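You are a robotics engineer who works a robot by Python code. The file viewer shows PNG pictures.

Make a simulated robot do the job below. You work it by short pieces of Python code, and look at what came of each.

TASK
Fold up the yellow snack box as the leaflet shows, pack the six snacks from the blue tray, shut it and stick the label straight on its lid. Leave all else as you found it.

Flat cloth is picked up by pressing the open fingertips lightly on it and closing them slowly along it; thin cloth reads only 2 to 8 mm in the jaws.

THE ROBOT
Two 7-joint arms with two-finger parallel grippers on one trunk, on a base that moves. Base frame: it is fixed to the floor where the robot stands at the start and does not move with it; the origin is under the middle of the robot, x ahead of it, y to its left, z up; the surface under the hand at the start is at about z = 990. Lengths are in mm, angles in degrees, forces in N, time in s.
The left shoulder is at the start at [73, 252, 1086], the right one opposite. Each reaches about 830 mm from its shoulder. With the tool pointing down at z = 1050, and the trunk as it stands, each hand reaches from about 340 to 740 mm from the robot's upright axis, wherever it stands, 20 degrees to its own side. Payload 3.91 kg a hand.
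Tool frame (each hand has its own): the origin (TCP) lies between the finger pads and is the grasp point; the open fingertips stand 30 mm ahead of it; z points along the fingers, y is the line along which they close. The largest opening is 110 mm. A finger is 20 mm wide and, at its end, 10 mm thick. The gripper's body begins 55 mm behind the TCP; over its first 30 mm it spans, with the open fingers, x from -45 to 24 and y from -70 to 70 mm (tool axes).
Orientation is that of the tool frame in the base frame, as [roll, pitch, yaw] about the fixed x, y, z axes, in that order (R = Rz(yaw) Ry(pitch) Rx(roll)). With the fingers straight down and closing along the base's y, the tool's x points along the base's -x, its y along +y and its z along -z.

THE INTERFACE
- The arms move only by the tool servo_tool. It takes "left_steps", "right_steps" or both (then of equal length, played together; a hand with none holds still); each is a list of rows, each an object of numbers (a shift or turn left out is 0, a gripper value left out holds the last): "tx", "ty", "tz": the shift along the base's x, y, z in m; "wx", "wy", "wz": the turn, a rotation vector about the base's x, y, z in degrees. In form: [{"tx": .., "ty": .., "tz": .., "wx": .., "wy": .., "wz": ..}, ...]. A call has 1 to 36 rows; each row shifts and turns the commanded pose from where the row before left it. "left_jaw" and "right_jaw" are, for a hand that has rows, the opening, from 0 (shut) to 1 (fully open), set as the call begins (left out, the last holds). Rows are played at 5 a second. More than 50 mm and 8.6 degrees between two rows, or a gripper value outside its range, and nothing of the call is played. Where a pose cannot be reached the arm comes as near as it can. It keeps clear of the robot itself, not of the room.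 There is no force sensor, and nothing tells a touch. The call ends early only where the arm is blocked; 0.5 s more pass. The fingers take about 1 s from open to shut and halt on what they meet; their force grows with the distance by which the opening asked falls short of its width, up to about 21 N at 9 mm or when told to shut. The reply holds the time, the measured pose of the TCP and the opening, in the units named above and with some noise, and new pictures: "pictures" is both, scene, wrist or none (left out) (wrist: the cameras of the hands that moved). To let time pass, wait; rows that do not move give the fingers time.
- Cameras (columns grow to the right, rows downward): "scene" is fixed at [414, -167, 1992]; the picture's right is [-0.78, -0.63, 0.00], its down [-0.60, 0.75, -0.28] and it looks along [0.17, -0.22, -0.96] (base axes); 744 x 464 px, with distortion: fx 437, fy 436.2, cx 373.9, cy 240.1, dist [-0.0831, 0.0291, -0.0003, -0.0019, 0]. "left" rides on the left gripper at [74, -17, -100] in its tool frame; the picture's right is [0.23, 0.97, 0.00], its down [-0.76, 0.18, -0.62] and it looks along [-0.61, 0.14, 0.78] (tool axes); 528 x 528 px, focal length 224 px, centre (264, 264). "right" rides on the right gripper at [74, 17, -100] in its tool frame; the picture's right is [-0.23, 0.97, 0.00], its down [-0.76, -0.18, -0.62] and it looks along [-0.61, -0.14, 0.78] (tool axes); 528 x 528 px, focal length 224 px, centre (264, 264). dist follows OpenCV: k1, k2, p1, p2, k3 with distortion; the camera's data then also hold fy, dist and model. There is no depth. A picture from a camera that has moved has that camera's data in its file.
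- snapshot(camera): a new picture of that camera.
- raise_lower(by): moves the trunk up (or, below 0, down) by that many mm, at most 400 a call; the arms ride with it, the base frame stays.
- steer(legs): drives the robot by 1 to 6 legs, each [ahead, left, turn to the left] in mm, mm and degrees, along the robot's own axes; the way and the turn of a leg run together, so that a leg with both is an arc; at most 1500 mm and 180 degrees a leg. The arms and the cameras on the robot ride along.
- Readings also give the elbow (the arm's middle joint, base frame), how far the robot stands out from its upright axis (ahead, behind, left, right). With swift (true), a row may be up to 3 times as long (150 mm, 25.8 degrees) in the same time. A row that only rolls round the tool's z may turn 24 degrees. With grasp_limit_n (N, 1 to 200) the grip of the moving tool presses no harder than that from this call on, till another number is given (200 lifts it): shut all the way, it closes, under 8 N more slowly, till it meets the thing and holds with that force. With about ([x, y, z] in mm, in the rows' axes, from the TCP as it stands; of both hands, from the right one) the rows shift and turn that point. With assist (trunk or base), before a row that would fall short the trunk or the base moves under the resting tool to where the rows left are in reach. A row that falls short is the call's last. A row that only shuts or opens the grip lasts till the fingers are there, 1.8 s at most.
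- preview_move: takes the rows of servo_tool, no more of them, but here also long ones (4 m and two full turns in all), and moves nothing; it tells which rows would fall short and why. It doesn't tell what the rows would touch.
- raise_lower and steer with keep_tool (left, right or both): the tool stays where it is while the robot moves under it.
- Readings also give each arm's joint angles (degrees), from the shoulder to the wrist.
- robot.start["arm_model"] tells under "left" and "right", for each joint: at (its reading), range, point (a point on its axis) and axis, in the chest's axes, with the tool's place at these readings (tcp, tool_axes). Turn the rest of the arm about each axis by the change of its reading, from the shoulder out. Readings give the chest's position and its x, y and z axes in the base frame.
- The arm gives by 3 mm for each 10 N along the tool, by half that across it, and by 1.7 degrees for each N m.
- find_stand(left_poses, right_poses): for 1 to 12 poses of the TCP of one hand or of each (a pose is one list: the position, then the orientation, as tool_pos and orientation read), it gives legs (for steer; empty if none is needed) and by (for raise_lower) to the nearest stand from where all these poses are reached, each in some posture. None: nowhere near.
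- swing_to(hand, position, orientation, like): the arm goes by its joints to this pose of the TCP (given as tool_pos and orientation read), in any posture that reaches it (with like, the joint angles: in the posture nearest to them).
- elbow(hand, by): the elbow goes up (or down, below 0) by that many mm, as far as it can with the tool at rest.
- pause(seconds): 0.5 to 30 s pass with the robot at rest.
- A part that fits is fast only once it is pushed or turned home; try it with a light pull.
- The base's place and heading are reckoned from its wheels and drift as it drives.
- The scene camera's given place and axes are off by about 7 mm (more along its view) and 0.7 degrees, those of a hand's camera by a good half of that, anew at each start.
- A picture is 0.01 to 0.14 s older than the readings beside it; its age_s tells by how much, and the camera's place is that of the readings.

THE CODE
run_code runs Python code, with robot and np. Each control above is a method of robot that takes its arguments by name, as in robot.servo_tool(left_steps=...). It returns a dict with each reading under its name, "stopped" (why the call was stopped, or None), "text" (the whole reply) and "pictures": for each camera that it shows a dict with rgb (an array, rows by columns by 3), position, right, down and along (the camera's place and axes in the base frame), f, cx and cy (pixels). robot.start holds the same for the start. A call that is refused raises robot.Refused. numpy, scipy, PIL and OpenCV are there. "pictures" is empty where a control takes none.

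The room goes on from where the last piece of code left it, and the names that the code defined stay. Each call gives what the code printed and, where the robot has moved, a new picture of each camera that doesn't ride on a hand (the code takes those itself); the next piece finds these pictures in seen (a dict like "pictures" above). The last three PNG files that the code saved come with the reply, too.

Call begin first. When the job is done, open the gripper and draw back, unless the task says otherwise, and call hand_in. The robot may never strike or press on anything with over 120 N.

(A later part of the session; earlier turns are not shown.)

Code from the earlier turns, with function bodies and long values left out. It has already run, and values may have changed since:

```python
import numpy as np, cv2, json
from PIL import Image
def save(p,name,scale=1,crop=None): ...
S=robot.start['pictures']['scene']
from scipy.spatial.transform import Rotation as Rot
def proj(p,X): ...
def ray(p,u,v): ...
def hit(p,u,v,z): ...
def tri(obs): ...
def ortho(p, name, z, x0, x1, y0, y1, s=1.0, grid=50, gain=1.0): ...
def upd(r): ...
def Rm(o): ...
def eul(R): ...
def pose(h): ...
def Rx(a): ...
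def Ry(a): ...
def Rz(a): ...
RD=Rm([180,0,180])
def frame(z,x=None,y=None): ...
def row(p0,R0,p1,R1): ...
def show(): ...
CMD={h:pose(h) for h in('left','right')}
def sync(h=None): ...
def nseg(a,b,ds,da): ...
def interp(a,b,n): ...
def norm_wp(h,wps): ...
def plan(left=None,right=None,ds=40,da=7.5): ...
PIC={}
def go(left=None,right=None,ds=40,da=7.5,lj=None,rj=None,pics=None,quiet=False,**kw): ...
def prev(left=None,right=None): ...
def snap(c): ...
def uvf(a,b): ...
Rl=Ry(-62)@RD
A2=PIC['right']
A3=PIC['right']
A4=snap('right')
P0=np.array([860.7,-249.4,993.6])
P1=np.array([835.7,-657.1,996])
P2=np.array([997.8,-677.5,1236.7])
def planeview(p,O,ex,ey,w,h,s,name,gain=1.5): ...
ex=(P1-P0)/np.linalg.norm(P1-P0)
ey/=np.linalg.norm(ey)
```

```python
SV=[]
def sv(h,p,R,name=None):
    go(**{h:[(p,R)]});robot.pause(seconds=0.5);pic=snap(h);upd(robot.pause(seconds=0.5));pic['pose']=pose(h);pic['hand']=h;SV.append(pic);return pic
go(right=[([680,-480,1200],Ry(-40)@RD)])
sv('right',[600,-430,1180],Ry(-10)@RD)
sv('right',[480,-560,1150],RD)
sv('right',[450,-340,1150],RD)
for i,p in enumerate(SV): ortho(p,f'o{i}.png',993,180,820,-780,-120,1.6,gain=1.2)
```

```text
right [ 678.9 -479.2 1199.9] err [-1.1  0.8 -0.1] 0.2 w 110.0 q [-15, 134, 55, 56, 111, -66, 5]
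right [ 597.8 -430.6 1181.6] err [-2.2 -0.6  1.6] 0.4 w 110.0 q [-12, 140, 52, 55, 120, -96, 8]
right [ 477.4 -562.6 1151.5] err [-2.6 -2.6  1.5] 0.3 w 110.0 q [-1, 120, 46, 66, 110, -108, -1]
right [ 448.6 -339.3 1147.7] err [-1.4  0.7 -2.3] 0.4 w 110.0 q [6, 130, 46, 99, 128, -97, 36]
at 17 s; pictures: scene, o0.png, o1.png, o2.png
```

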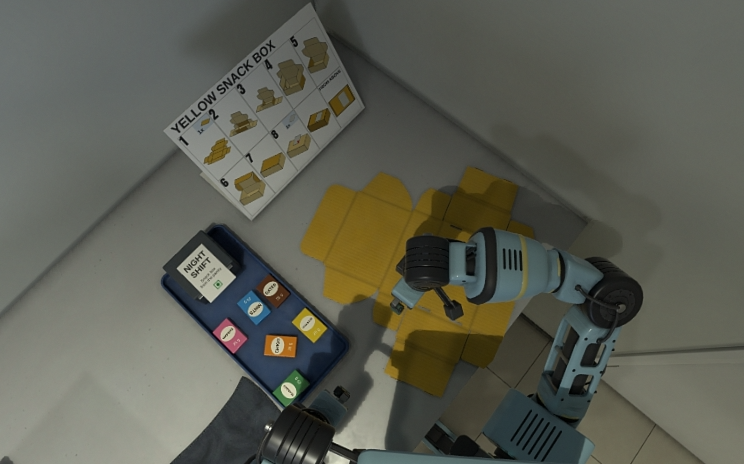

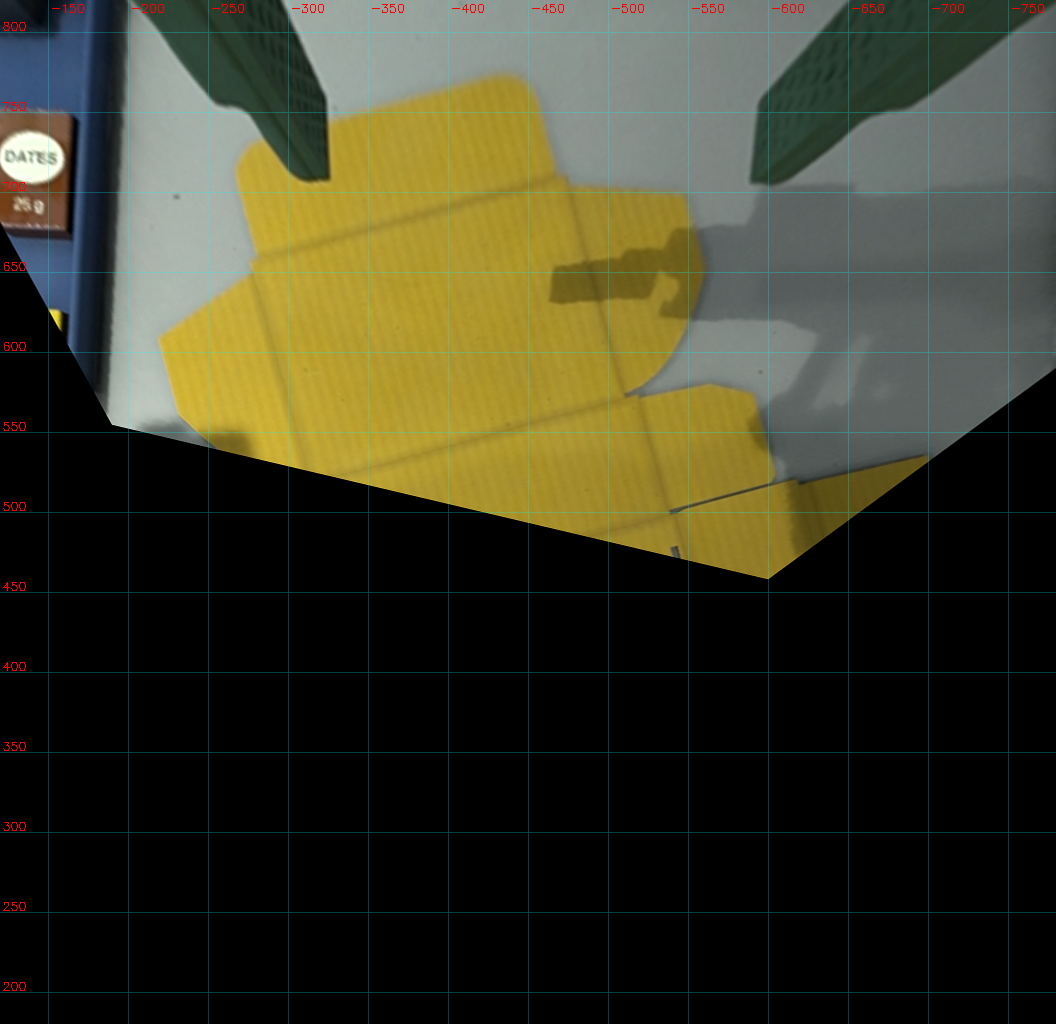

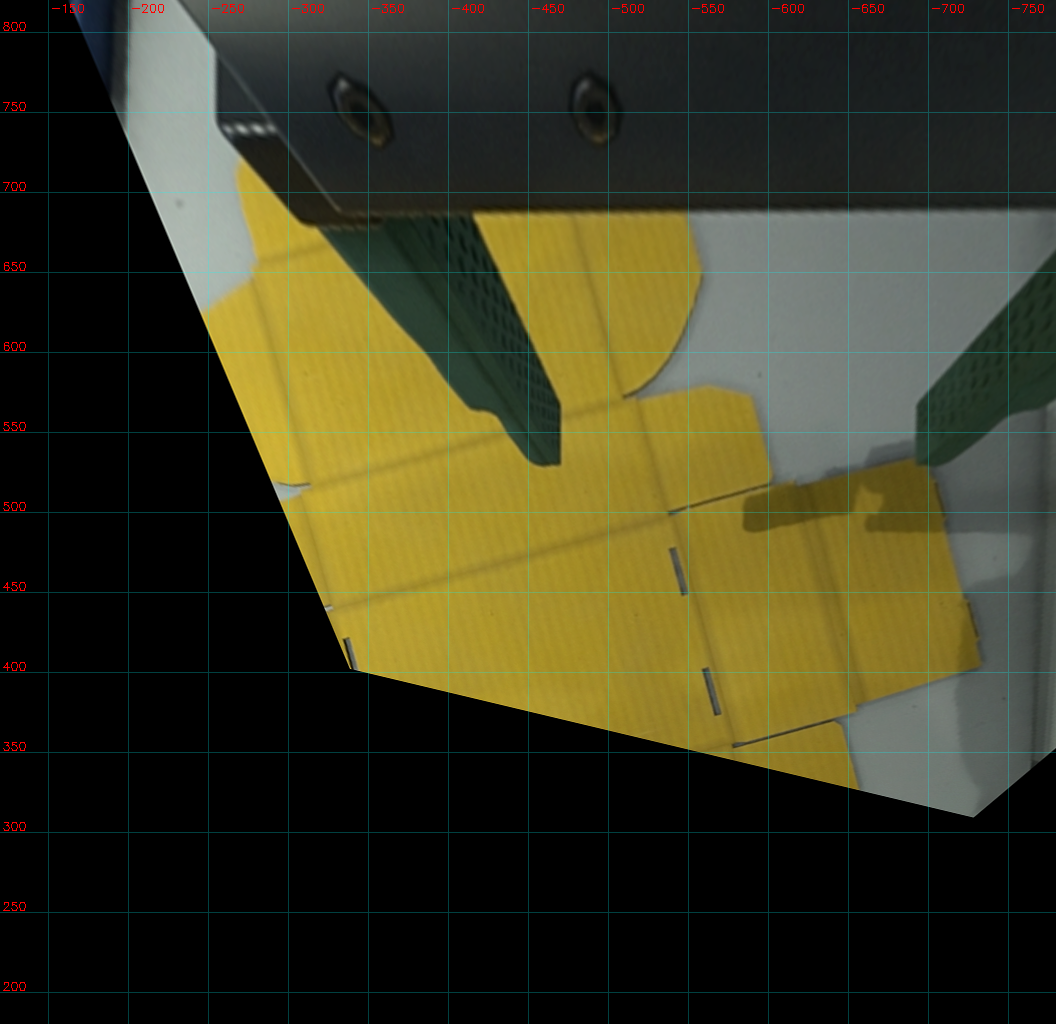

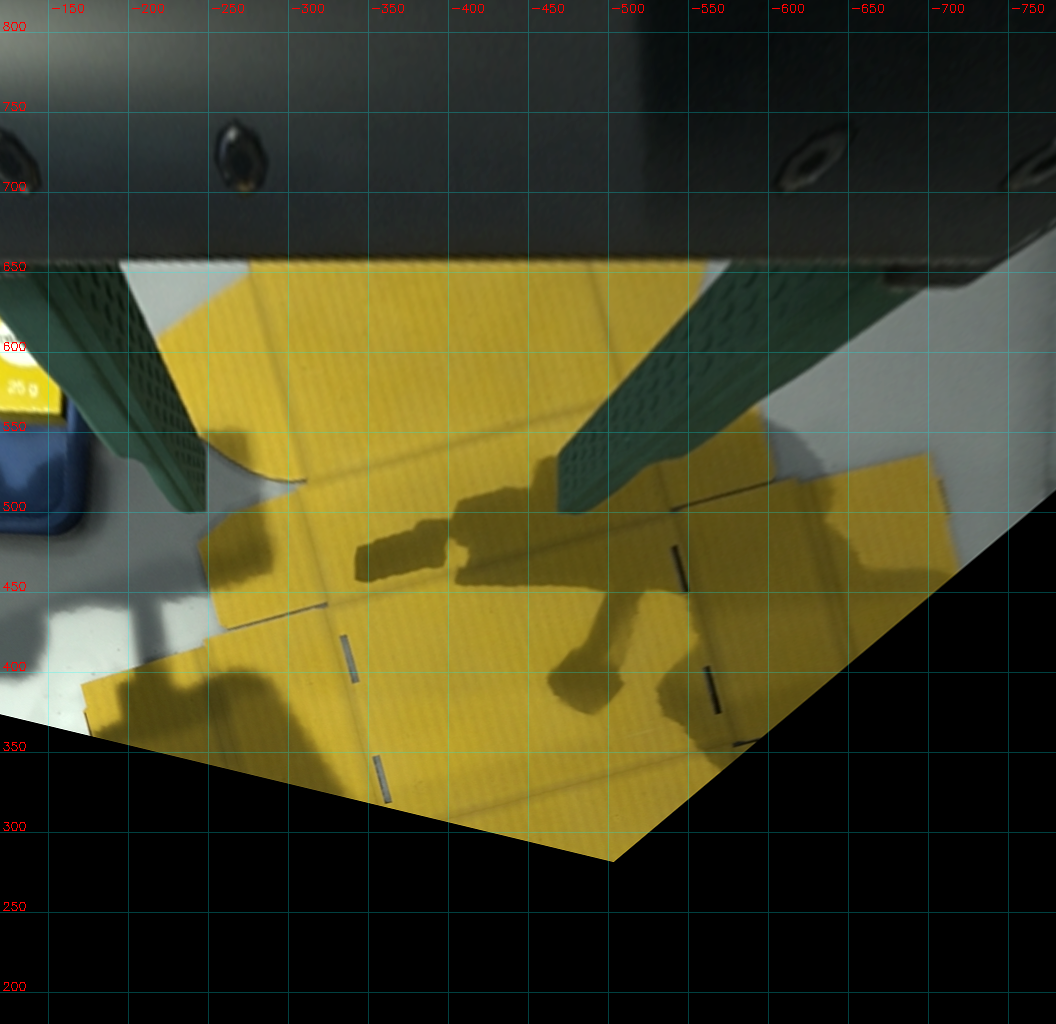

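```python
r=upd(robot.raise_lower(by=160,keep_tool='both'));print(r['text']);sync()
```

```text
clock: 19.6
left_tool_pos: [429.5, -35.1, 1227.0]
left_orientation: [180.0, -0.1, -180.0]
left_width: 110.1
left_joint angles: [118.8, 4.6, -90.3, 77.2, 110.2, -95.9, 73.6]
left_elbow: [316.9, 246.5, 1375.7]
right_tool_pos: [450.4, -336.9, 1147.0]
right_orientation: [-179.8, -0.2, 179.6]
right_width: 110.0
right_joint angles: [-34.2, 134.2, 35.5, 99.8, 119.6, -71.4, 33.8]
right_elbow: [187.0, -480.3, 1420.0]
trunk travel left (down, up): [-510.0, 4.0]
robot x, y, heading: [0.9, 1.7, 0.2]
stands out: [501.0, 280.0, 318.0, 560.0]
chest position: [-13.6, 0.2, 1260.4]
chest axes: [[0.9903, 0.0, -0.1388], [0.0, 1.0, -0.0001], [0.1388, 0.0001, 0.9903]]
at 20 s; pictures: scene
```

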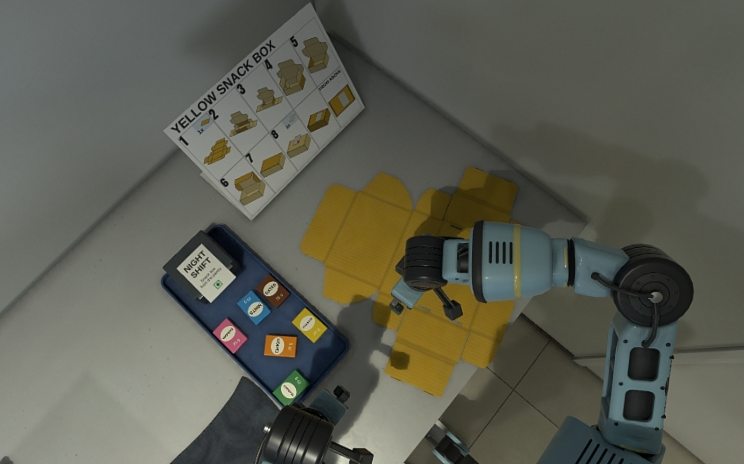

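```python
sv('right',[360,-330,1130],RD)
sv('right',[350,-540,1130],RD)
sv('right',[400,-500,1130],Rz(-90)@RD)
sv('right',[400,-400,1130],Rz(-80)@RD)
sv('right',[420,-420,1130],Rz(0)@RD)
sv('right',[430,-440,1130],Rz(90)@RD)
sv('right',[430,-440,1130],Rz(150)@RD)
ims=[ortho(p,None,993,180,820,-780,-120,0.8,gain=1.2) for p in SV[3:]]
Image.fromarray(np.vstack([np.hstack(ims[:3]),np.hstack(ims[3:6])])).save('o.png')
ortho(SV[3],'o1.png',993,180,520,-580,-120,3,gain=1.2);
```

```text
right [ 358.9 -331.5 1130.3] err [-1.1 -1.5  0.3] 0.2 w 110.0 q [-23, 124, 29, 121, 112, -70, 45]
right [ 346.5 -542.1 1130.8] err [-3.5 -2.1  0.8] 0.3 w 110.0 q [3, 95, 12, 102, 97, -95, 13]
right [ 398.7 -502.1 1131.7] err [-1.3 -2.1  1.7] 0.1 w 110.0 q [-17, 117, 15, 97, 113, -76, 103]
right [ 398.2 -402.8 1133.6] err [-1.8 -2.8  3.6] 0.7 w 110.0 q [-21, 124, 21, 109, 115, -70, 109]
right [ 418.7 -421.5 1132.6] err [-1.3 -1.5  2.6] 0.3 w 110.0 q [-29, 120, 31, 102, 112, -76, 26]
right [ 429.7 -442.8 1131.1] err [-0.3 -2.8  1.1] 0.4 w 110.0 q [-35, 117, 39, 97, 109, -81, -67]
right [ 427.6 -443.4 1131.2] err [-2.4 -3.4  1.2] 0.4 w 110.0 q [-40, 116, 45, 97, 106, -83, -126]
at 42 s; pictures: scene, o.png, o1.png
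```

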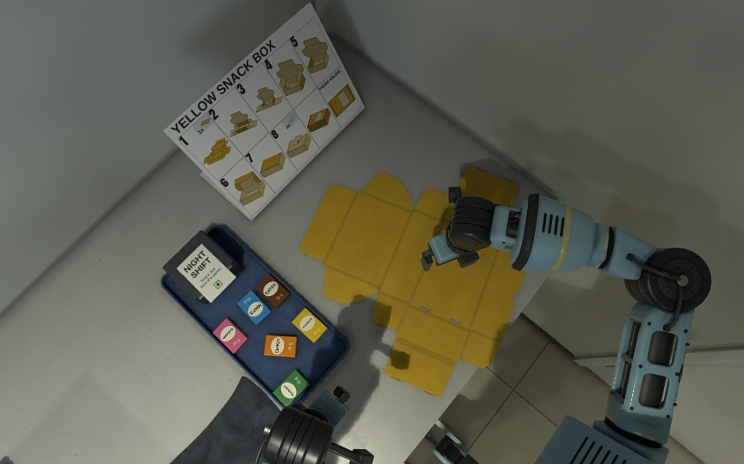

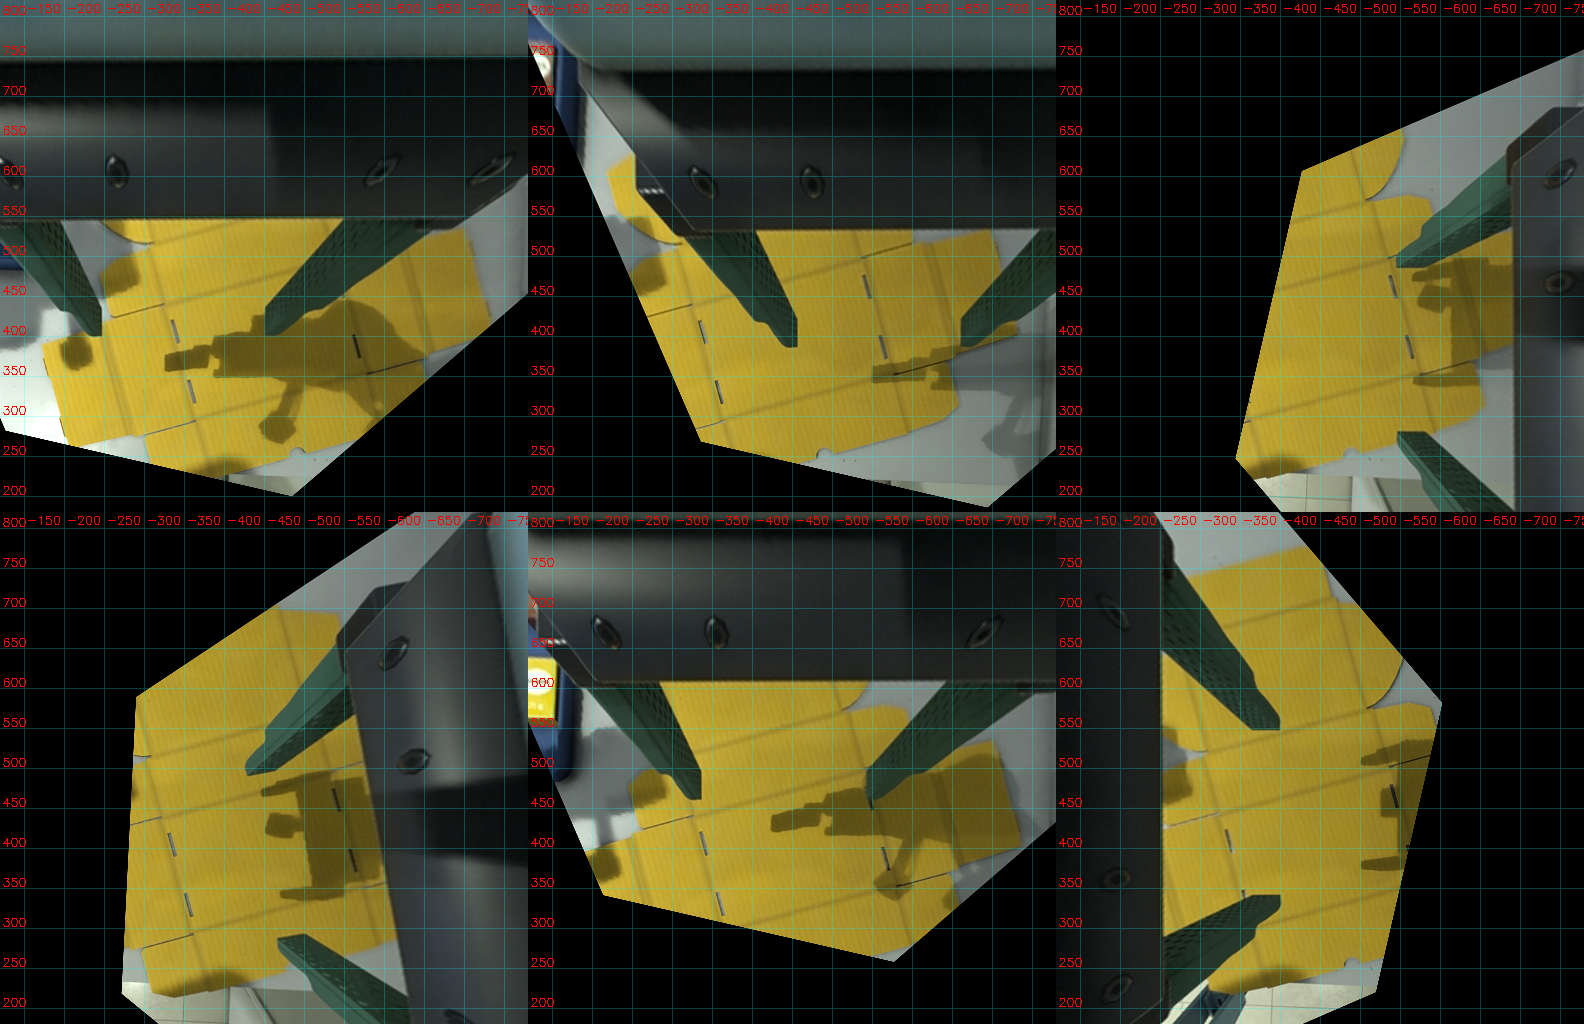

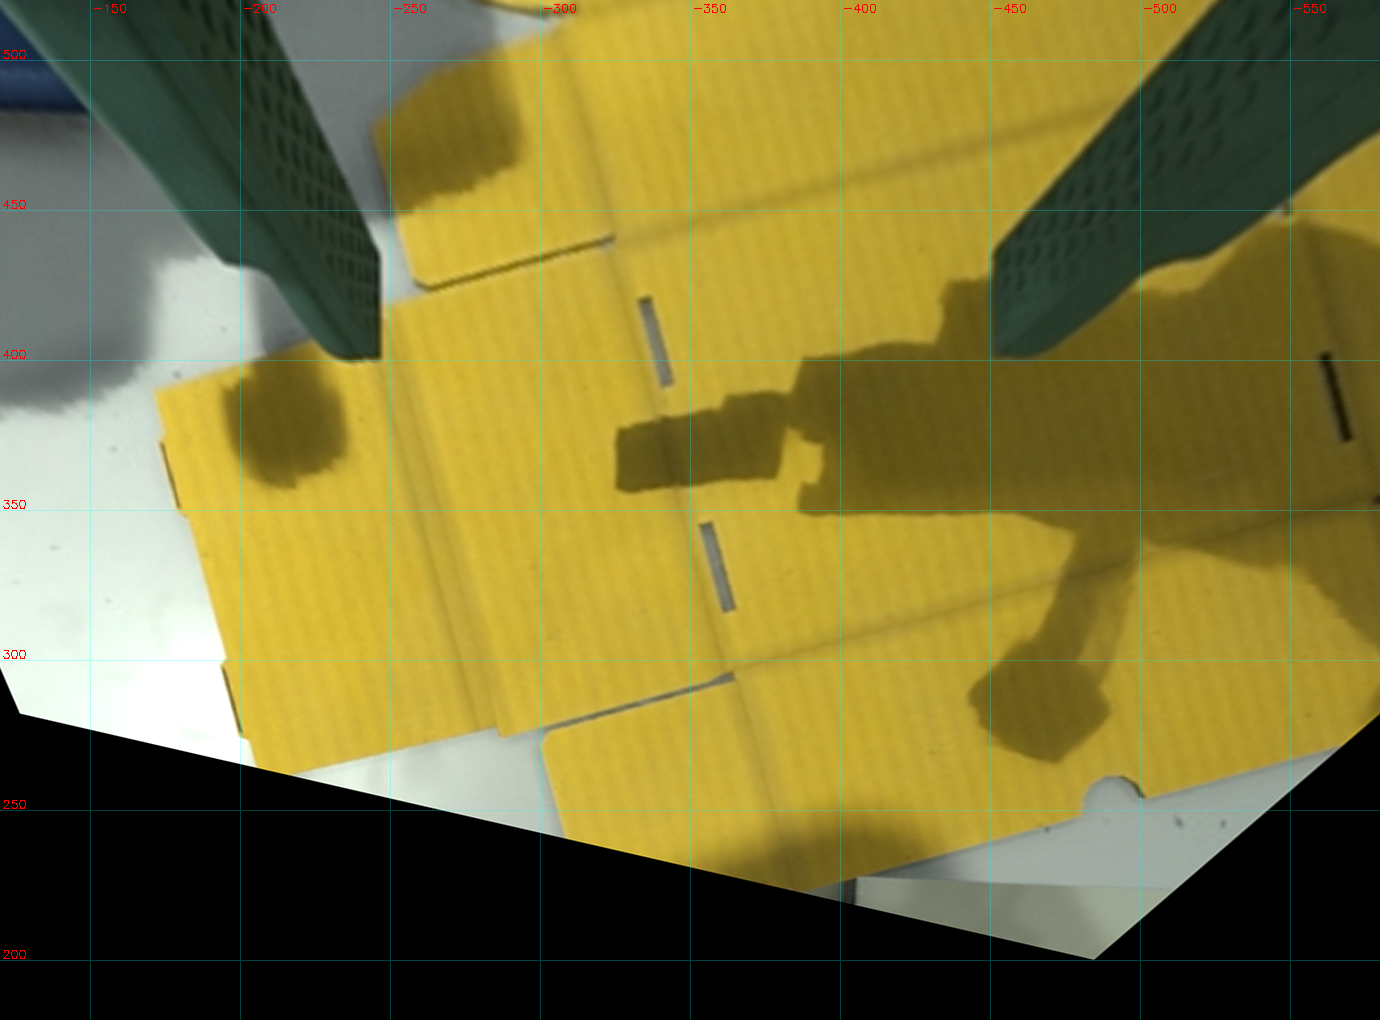

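```python
from scipy.optimize import least_squares
from scipy import ndimage as ndi
def yel(im):
    im=im.astype(float);return (im[...,0]+im[...,1]-2*im[...,2])/(im[...,0]+im[...,1]+1e-3)
def slotfind(p,c,ang,z=992):
    ex=Rz(ang)@np.array([1.,0,0]);ey=Rz(ang)@np.array([0,1.,0]);s=4
    O=np.array([c[0],c[1],z])-ex*26-ey*13
    uv=proj(p,np.array([O,O+ex*52,O+ey*26,O+ex*52+ey*26]))
    H,W=p['rgb'].shape[:2]
    if uv.min()<2 or uv[:,0].max()>W-2 or uv[:,1].max()>H-2: return None
    im=planeview(p,O,ex,ey,52,26,s,None,1.0)
    y=yel(im);med=np.median(y)
    if med<0.4: return None
    m=y<med*0.8
    lab,n=ndi.label(m);best=None
    for i in range(1,n+1):
        r,cc=np.nonzero(lab==i)
        L=(cc.max()-cc.min())/s;w=(r.max()-r.min())/s
        if 24<L<36 and w<9: 
            wt=(med-y[r,cc])
            best=O+ex*((cc.max()+cc.min())/2/s)+ey*((r*wt).sum()/wt.sum()/s)
    return None if best is None else proj(p,best)
SL=[(406,-338),(331,-359),(463,-544),(388,-565)]
OBS=[]
for i,p in enumerate(SV):
    for j,c in enumerate(SL):
        uv=slotfind(p,c,15.5)
        if uv is not None: OBS.append((i,j,uv));print(i,j,np.round(hit(p,*uv,992),1))
CAL={'left':np.zeros(6),'right':np.zeros(6),'scene':np.zeros(6)}
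def cal(p,c):
    if isinstance(c,str): c=CAL[c]
    q=dict(p);M=np.stack([p['right'],p['down'],p['along']],1)
    q['position']=p['position']+M@c[:3];M2=M@Rot.from_rotvec(c[3:],degrees=True).as_matrix()
    q['right'],q['down'],q['along']=M2.T;return q
def res(x):
    out=[]
    for i,j,uv in OBS: out+=list((proj(cal(SV[i],x[:6]),np.array([x[7+2*j],x[8+2*j],x[6]]))-uv)/0.7)
    return np.r_[out,x[:3]/3,x[3:6]/0.4]
f=least_squares(res,np.r_[np.zeros(6),992,np.ravel(SL)],loss='soft_l1')
print(np.round(f.x,2),np.round(np.std(f.fun),2));print(np.round(np.sqrt(np.diag(np.linalg.inv(f.jac.T@f.jac))),2))
```

```text
1 2 [ 463.5 -544.   992. ]
1 3 [ 388.2 -564.7  992. ]
2 0 [ 408.4 -338.1  992. ]
2 2 [ 463.9 -543.7  992. ]
3 0 [ 405.2 -338.7  992. ]
3 1 [ 331.4 -358.9  992. ]
3 3 [ 386.6 -564.   992. ]
4 0 [ 405.  -338.4  992. ]
4 1 [ 330.2 -359.   992. ]
4 2 [ 461.4 -543.2  992. ]
4 3 [ 386.  -563.7  992. ]
5 2 [ 461.5 -540.9  992. ]
5 3 [ 387.8 -561.2  992. ]
6 0 [ 404.8 -334.9  992. ]
6 1 [ 330.1 -355.2  992. ]
6 2 [ 460.2 -538.4  992. ]
6 3 [ 384.  -559.2  992. ]
7 0 [ 405.9 -339.7  992. ]
7 3 [ 387.2 -566.4  992. ]
8 0 [ 407.9 -336.9  992. ]
8 2 [ 466.6 -541.8  992. ]
9 0 [ 412.3 -338.3  992. ]
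9 1 [ 336.6 -358.7  992. ]
9 2 [ 466.8 -543.1  992. ]
9 3 [ 392.6 -563.6  992. ]
[ 2.1000e+00 -4.2000e-01 -8.0000e-02 -3.7000e-01 -5.0000e-02  7.0000e-02
  9.9121e+02  4.0788e+02 -3.3634e+02  3.3233e+02 -3.5680e+02  4.6448e+02
 -5.4242e+02  3.8914e+02 -5.6395e+02] 1.49
[1.06 2.19 2.51 0.31 0.19 0.16 3.12 0.57 0.48 0.6  0.48 0.6  0.57 0.54
 0.55]
at 42 s; pictures: none, as the robot has not moved
```

```python
np.set_printoptions(suppress=True,precision=2,linewidth=160)
CAL['right']=f.x[:6].copy();SLW=f.x[7:].reshape(4,2)
BC=np.r_[SLW.mean(0),990.];d=(SLW[0]+SLW[1]-SLW[2]-SLW[3]);BA=np.degrees(np.arctan2(d[1],d[0]))-90
print(BC,BA,np.linalg.norm(d)/2)
def boxview(p,name,z,u0,u1,v0,v1,s=2,gain=1.2,grid=20,C=None,A=None):
    C=BC if C is None else C;A=BA if A is None else A
    q=dict(p);M=Rz(-A);q['position']=M@(p['position']-C)
    for k in('right','down','along'):q[k]=M@p[k]
    return ortho(q,name,z,u0,u1,v0,v1,s,grid,gain)
boxview(cal(SV[0],'right'),'o0.png',2,60,400,-200,200,3.2)
boxview(cal(SV[4],'right'),'o1.png',2,-170,170,-310,20,3.6)
boxview(cal(SV[3],'right'),'o2.png',2,-170,170,-20,310,3.6);
```

```text
[ 398.46 -449.88  990.  ] 15.34727895673656 214.25221245175953
at 42 s; pictures: o0.png, o1.png, o2.png
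```

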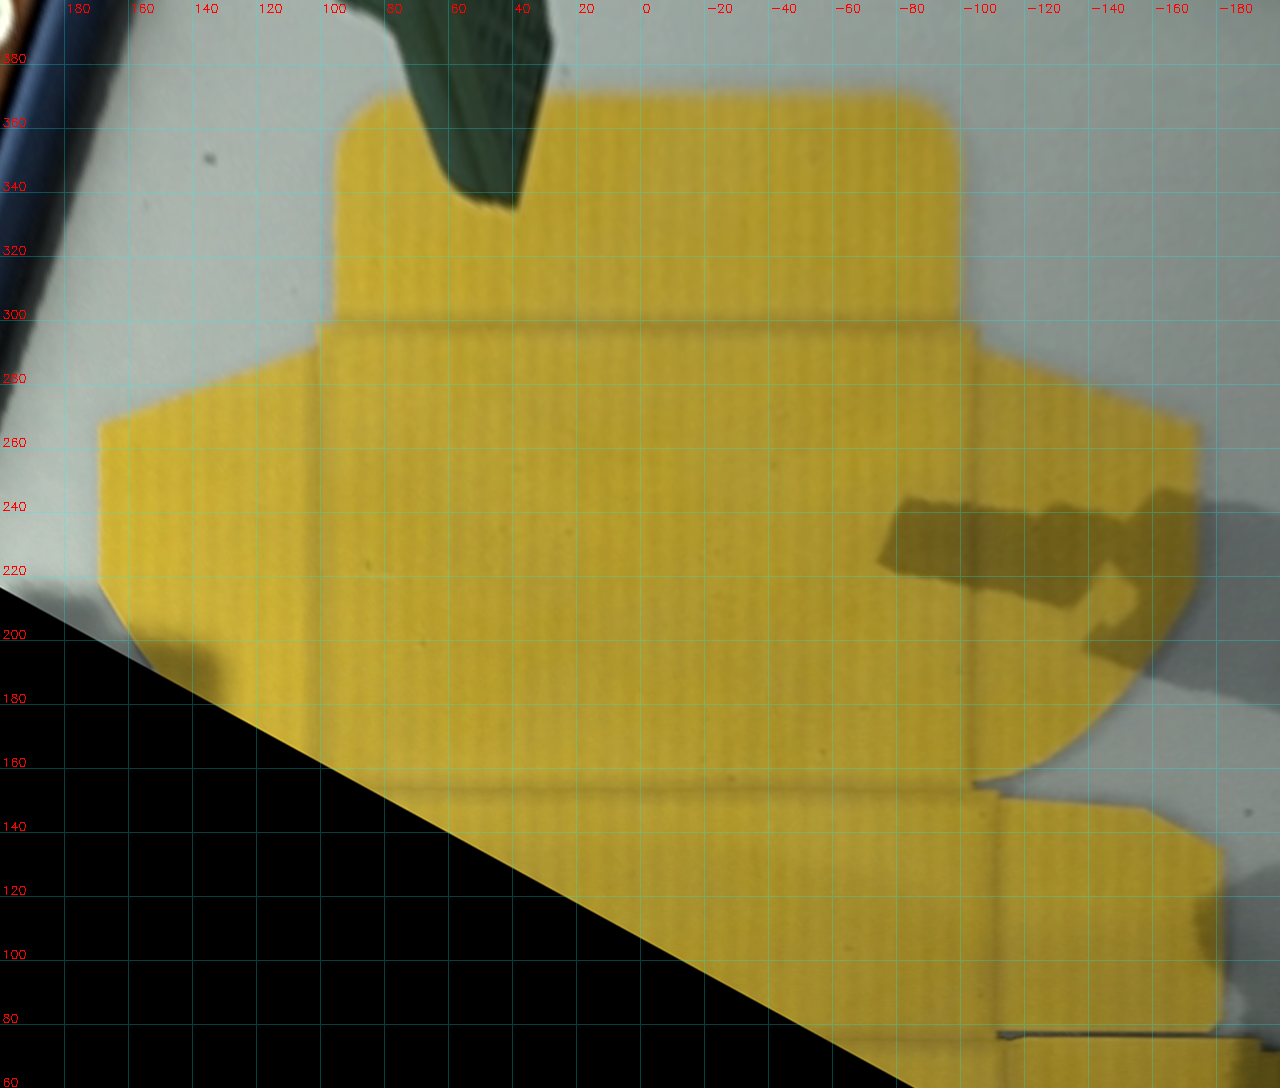

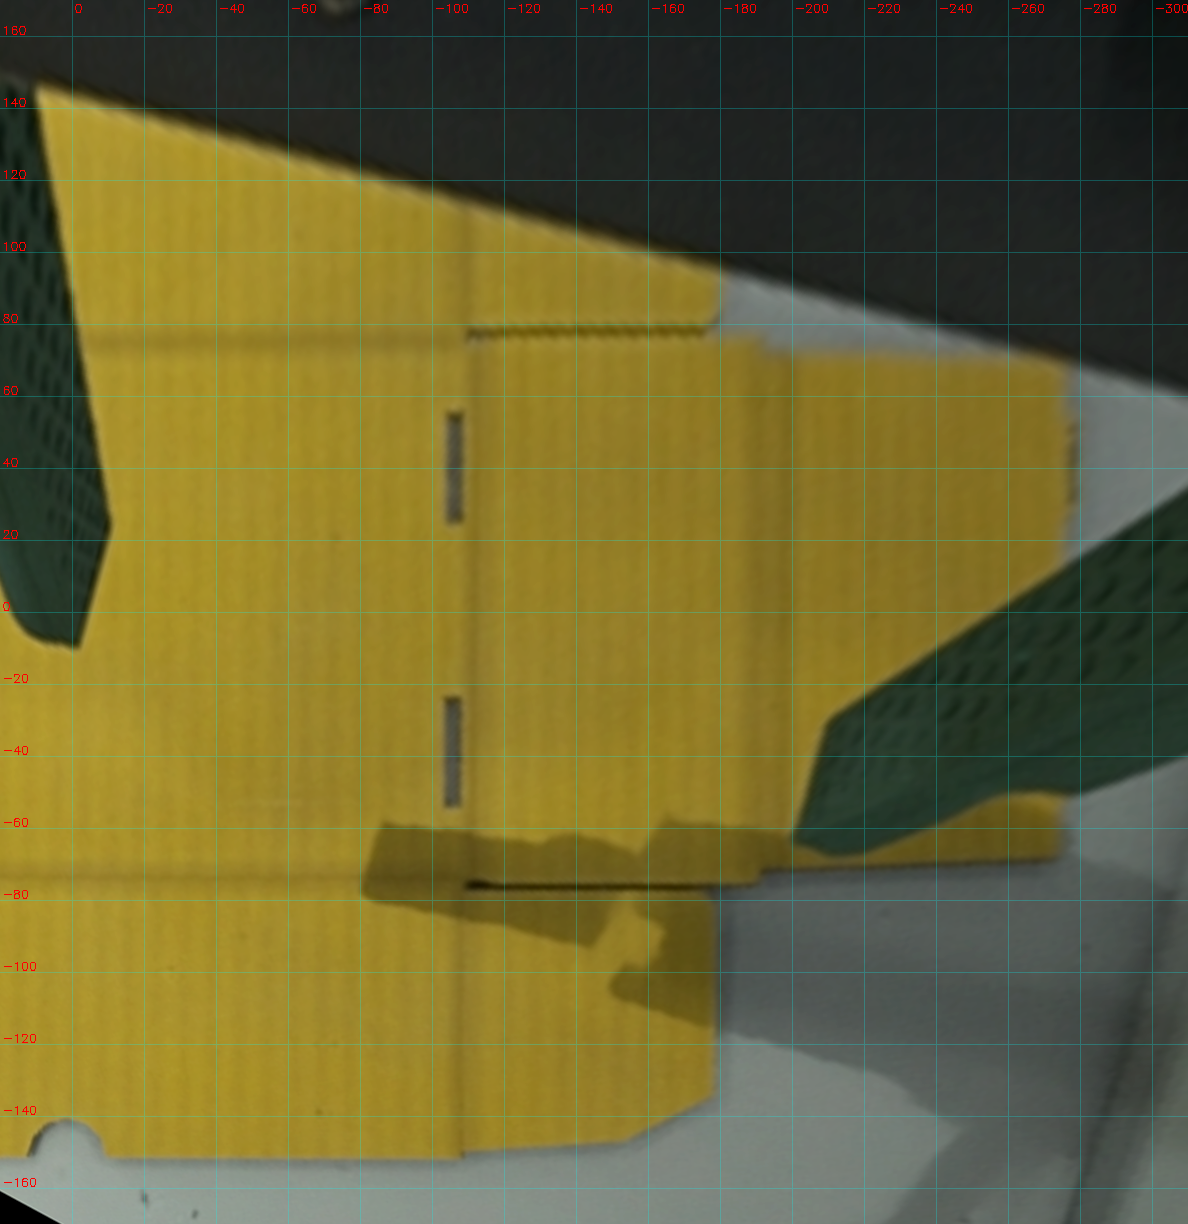

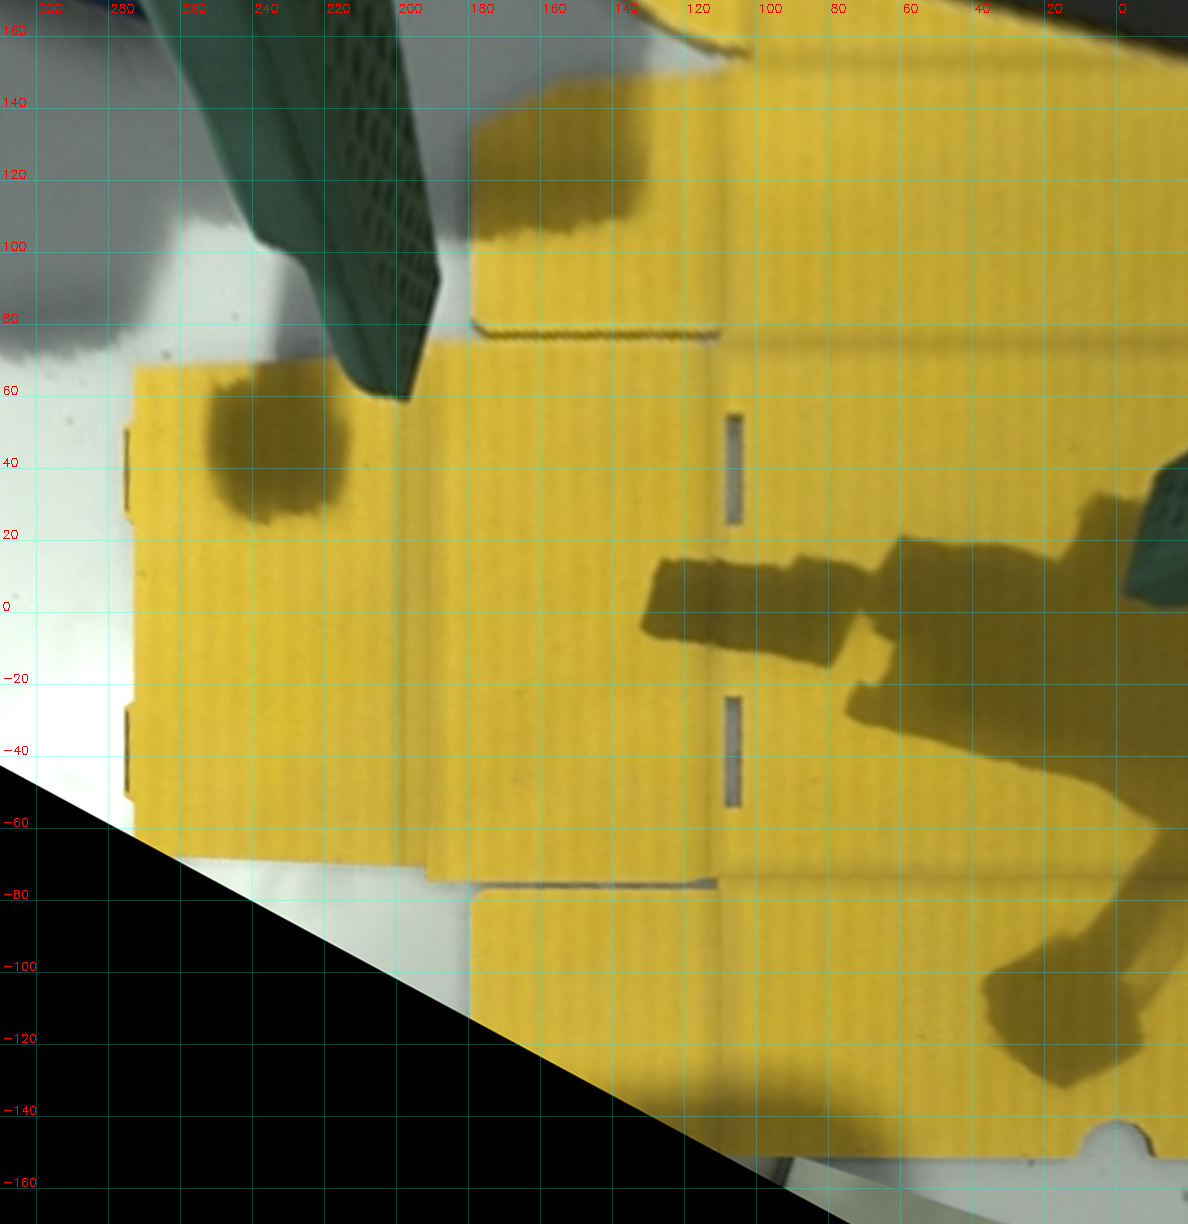

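```python
go(right=[([430,-440,1180],Rz(90)@RD)])
Rv=Rz(90)@Ry(-70)@RD
r=prev(right=[([440,-230,1270],Rv)],left=[([450,-20,1200],RD)])
if 'every row' in r['text']:
    go(right=[([440,-230,1270],Rv)],left=[([450,-20,1200],RD)],lj=0)
    G1=cal(snap('right'),'right');T1=pose('left')
    def toolview(G,T,ax,name,sgn=1):
        p,R=T;ex=R[:,ax]*sgn;ey=R[:,2]
        im=planeview(G,p-ex*140-ey*260,ex,ey,280,310,3.4,None,1.5)
        for a in range(-140,141,20):
            cv2.line(im,(int((a+140)*3.4),0),(int((a+140)*3.4),20),(255,0,0),1);cv2.putText(im,str(a*sgn),(int((a+140)*3.4),32),0,0.45,(255,0,0),1)
        for b in range(-260,50,20):
            cv2.line(im,(0,int((b+260)*3.4)),(20,int((b+260)*3.4)),(255,0,0),1);cv2.putText(im,str(b),(22,int((b+260)*3.4)),0,0.45,(255,0,0),1)
        for a in range(-140,141,20):
            for b in range(-260,50,20): cv2.circle(im,(int((a+140)*3.4),int((b+260)*3.4)),1,(255,255,0),-1)
        Image.fromarray(im).save(name)
    toolview(G1,T1,0,'g1.png')
```

```text
right [ 426.9 -441.9 1181.1] err [-3.1 -1.9  1.1] 0.3 w 110.0 q [-32, 118, 42, 95, 111, -87, -67]
every row is in reach
left [ 452.4  -19.9 1202. ] err [2.4 0.1 2. ] 0.2 w 0.3 q [117, 6, -92, 77, 108, -95, 71]
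right [ 439.  -233.  1269.3] err [-1.  -3.  -0.7] 0.4 w 110.0 q [-59, 114, 74, 98, 165, -63, -75]
at 47 s; pictures: scene, g1.png
```

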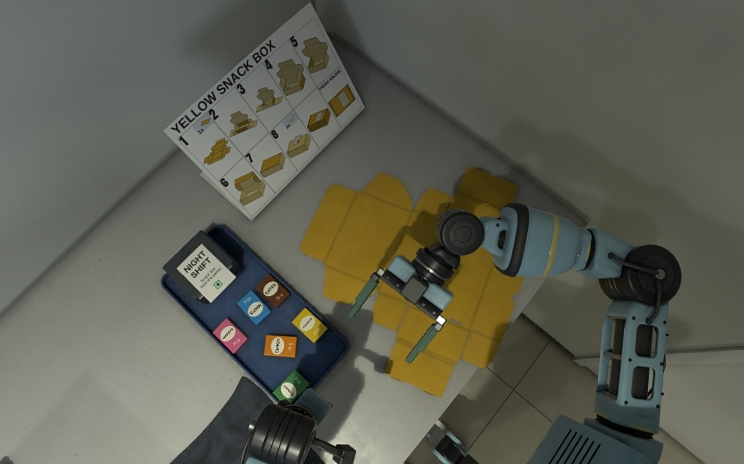

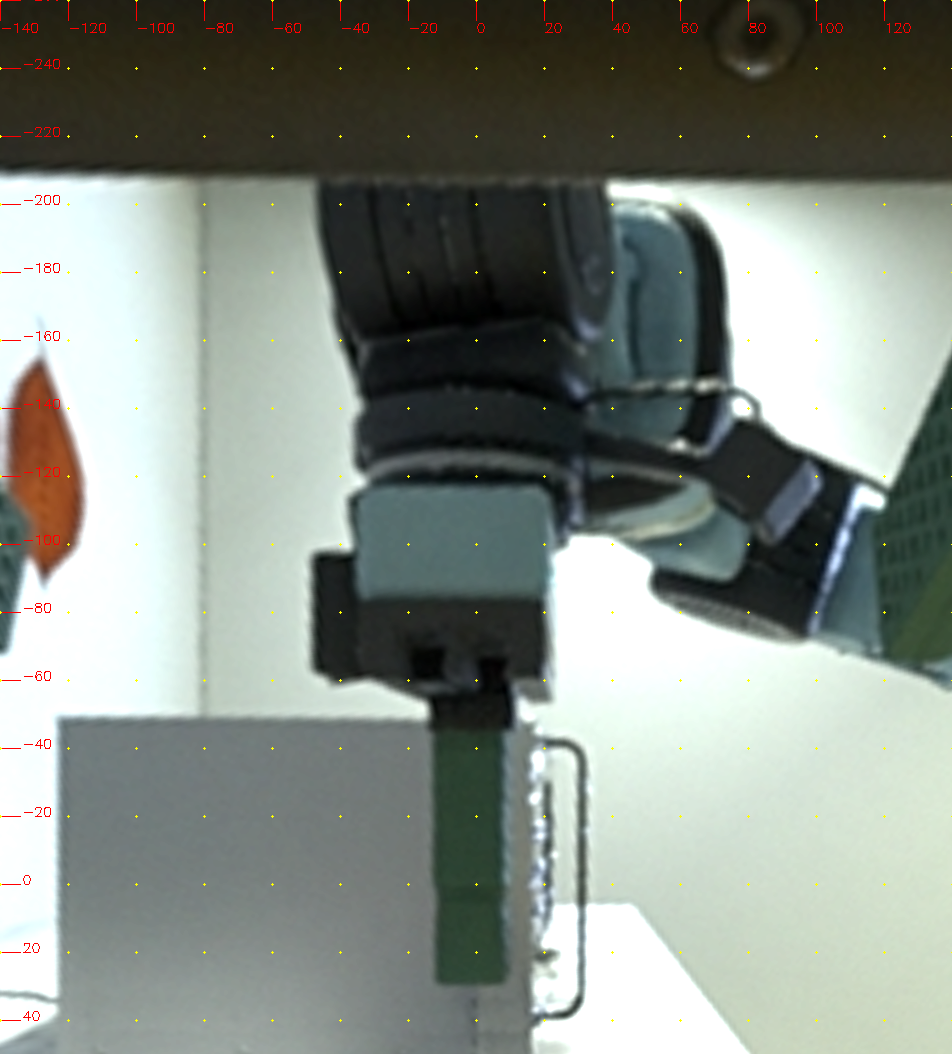

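```python
go(left=[([450,-20,1200],Rz(90)@RD)],lj=0)
G2=cal(snap('right'),'right');toolview(G2,pose('left'),1,'g1.png')
go(left=[([450,-110,1230],Rz(90)@RD)],lj=50)
robot.pause(seconds=0.5)
G3=cal(snap('right'),'right');toolview(G3,pose('left'),1,'g2.png')
```

```text
left [ 452.5  -19.8 1202.5] err [2.5 0.2 2.5] 0.2 w 0.3 q [123, 6, -100, 77, 116, -89, 158]
left [ 450.6 -108.5 1232.5] err [0.6 1.5 2.5] 0.3 w 49.6 q [123, -12, -97, 54, 116, -95, 156]
at 51 s; pictures: scene, g1.png, g2.png
```

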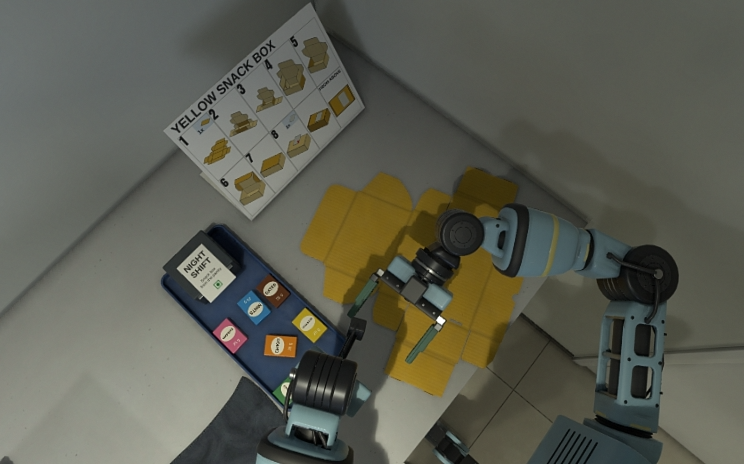

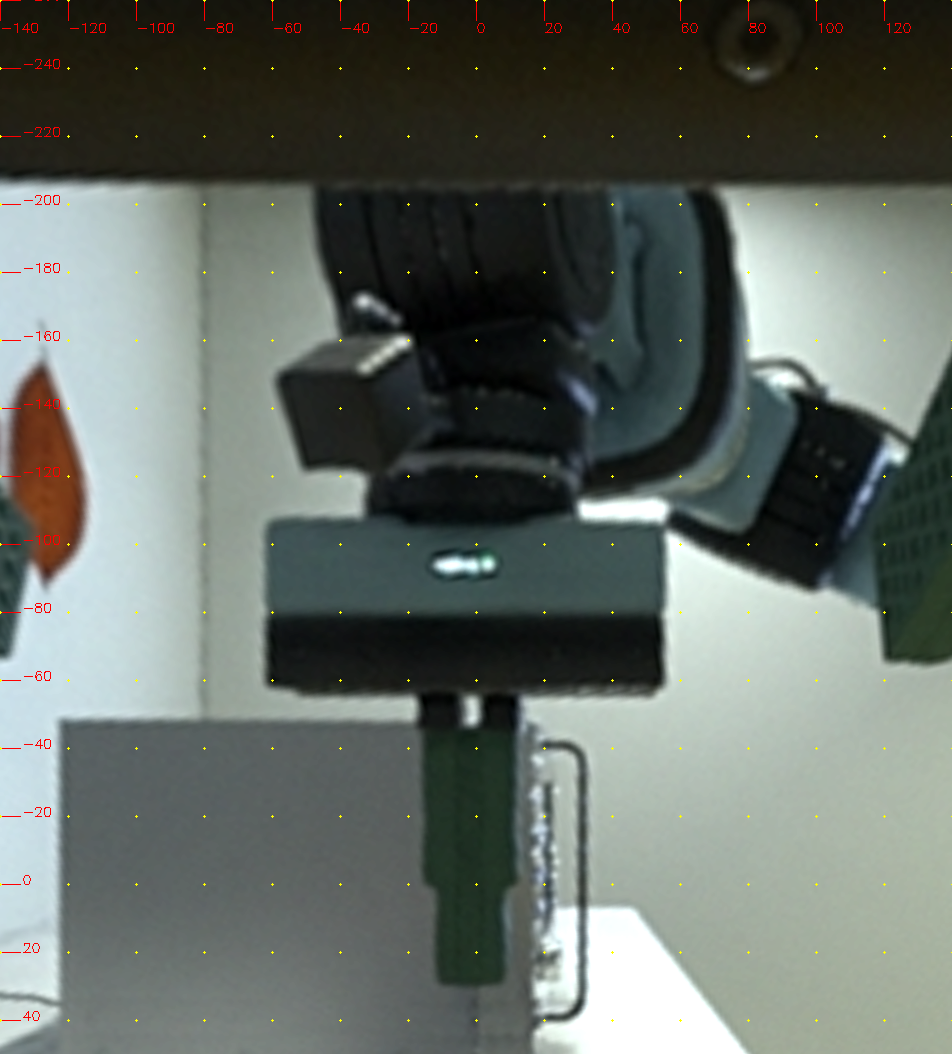

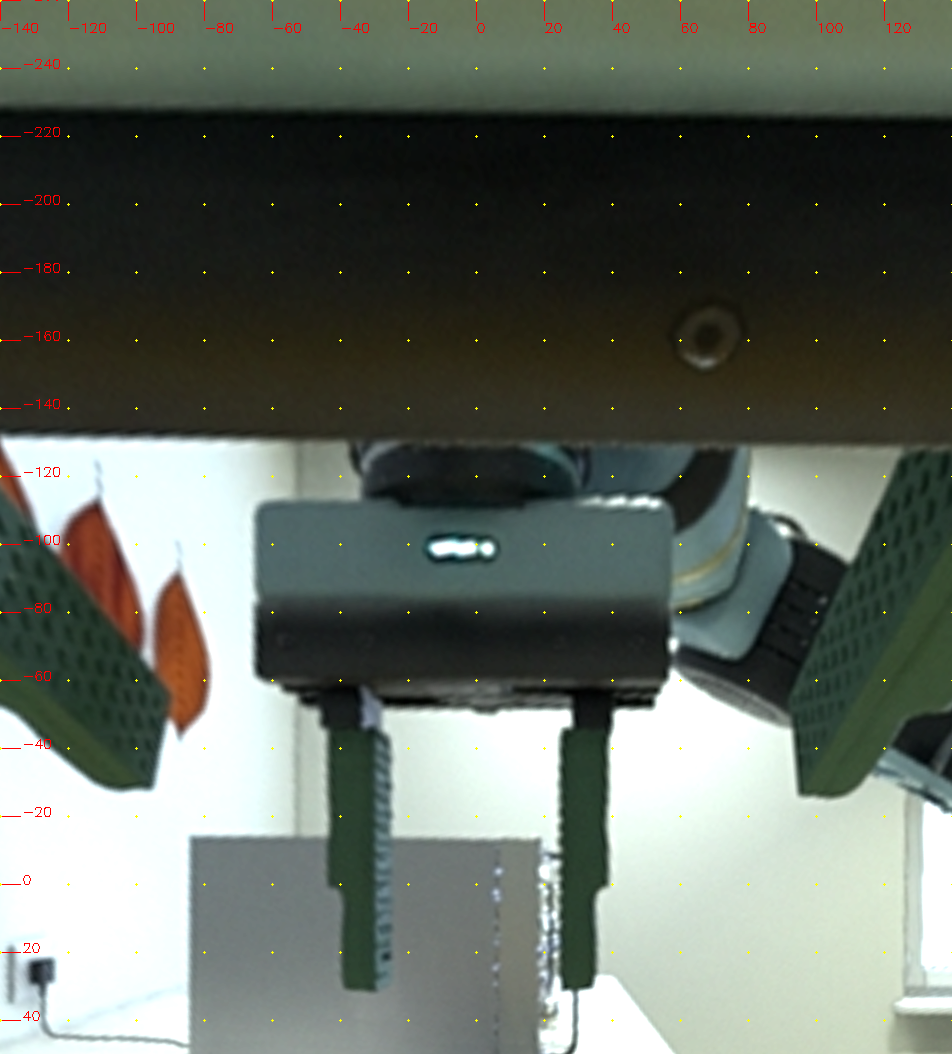

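```python
print(hit(S,575,360,0),hit(S,522,316,0),hit(S,440,435,100),hit(S,590,222,990))
wl=[([450,0,1230],Rz(45)@RD),([400,200,1200],RD),([200,480,1150],Rz(-10)@RD)]
r=prev(left=wl,right=[([420,-400,1200],Rz(60)@RD),([420,-420,1180],RD)])
if 'every row' in r['text']:
    go(left=wl,right=[([420,-400,1200],Rz(60)@RD),([420,-420,1180],RD)],lj=110,pics='wrist')
    save(PIC['left'],'l.png',2)
```

```text
[-282.11 -746.41    0.  ] [  20.65 -759.49    0.  ] [  30.38 -119.96  100.  ] [ 209.56 -764.28  990.  ]
Traceback (most recent call last):
  File "code17", line 4, in <module>
    r=prev(left=wl,right=[([420,-400,1200],Rz(60)@RD),([420,-420,1180],RD)])
  File "code4", line 56, in prev
    r=robot.preview_move(**a);print(r['text']);return r
Refused: give rows for one hand, or as many for the one as for the other
at 51 s; pictures: none, as the robot has not moved
```

```python
def prev(left=None,right=None,pr=True):
    Ws={h:[CMD[h]]+norm_wp(h,w) for h,w in(('left',left),('right',right)) if w is not None}
    n=max(len(w) for w in Ws.values());a={}
    for h,W in Ws.items():
        W=W+[W[-1]]*(n-len(W));a[h+'_steps']=[row(*W[i],*W[i+1]) for i in range(n-1)]
    r=robot.preview_move(**a);ok='every row is in reach' in r['text']
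    if pr or not ok: print(r['text'])
    return ok
wr=[([420,-400,1200],Rz(60)@RD),([420,-420,1180],RD)]
if prev(left=wl,right=wr):
    go(left=wl,right=wr,lj=110,pics='wrist')
    save(PIC['left'],'l.png',2)
```

```text
every row is in reach
left [ 199.6  478.9 1152.1] err [-0.4 -1.1  2.1] 0.2 w 109.6 q [116, 109, -87, 133, 100, -109, 15]
right [ 419.1 -422.4 1179.8] err [-0.9 -2.4 -0.2] 0.4 w 110.0 q [-39, 115, 52, 99, 107, -90, 28]
at 58 s; pictures: scene, l.png
```

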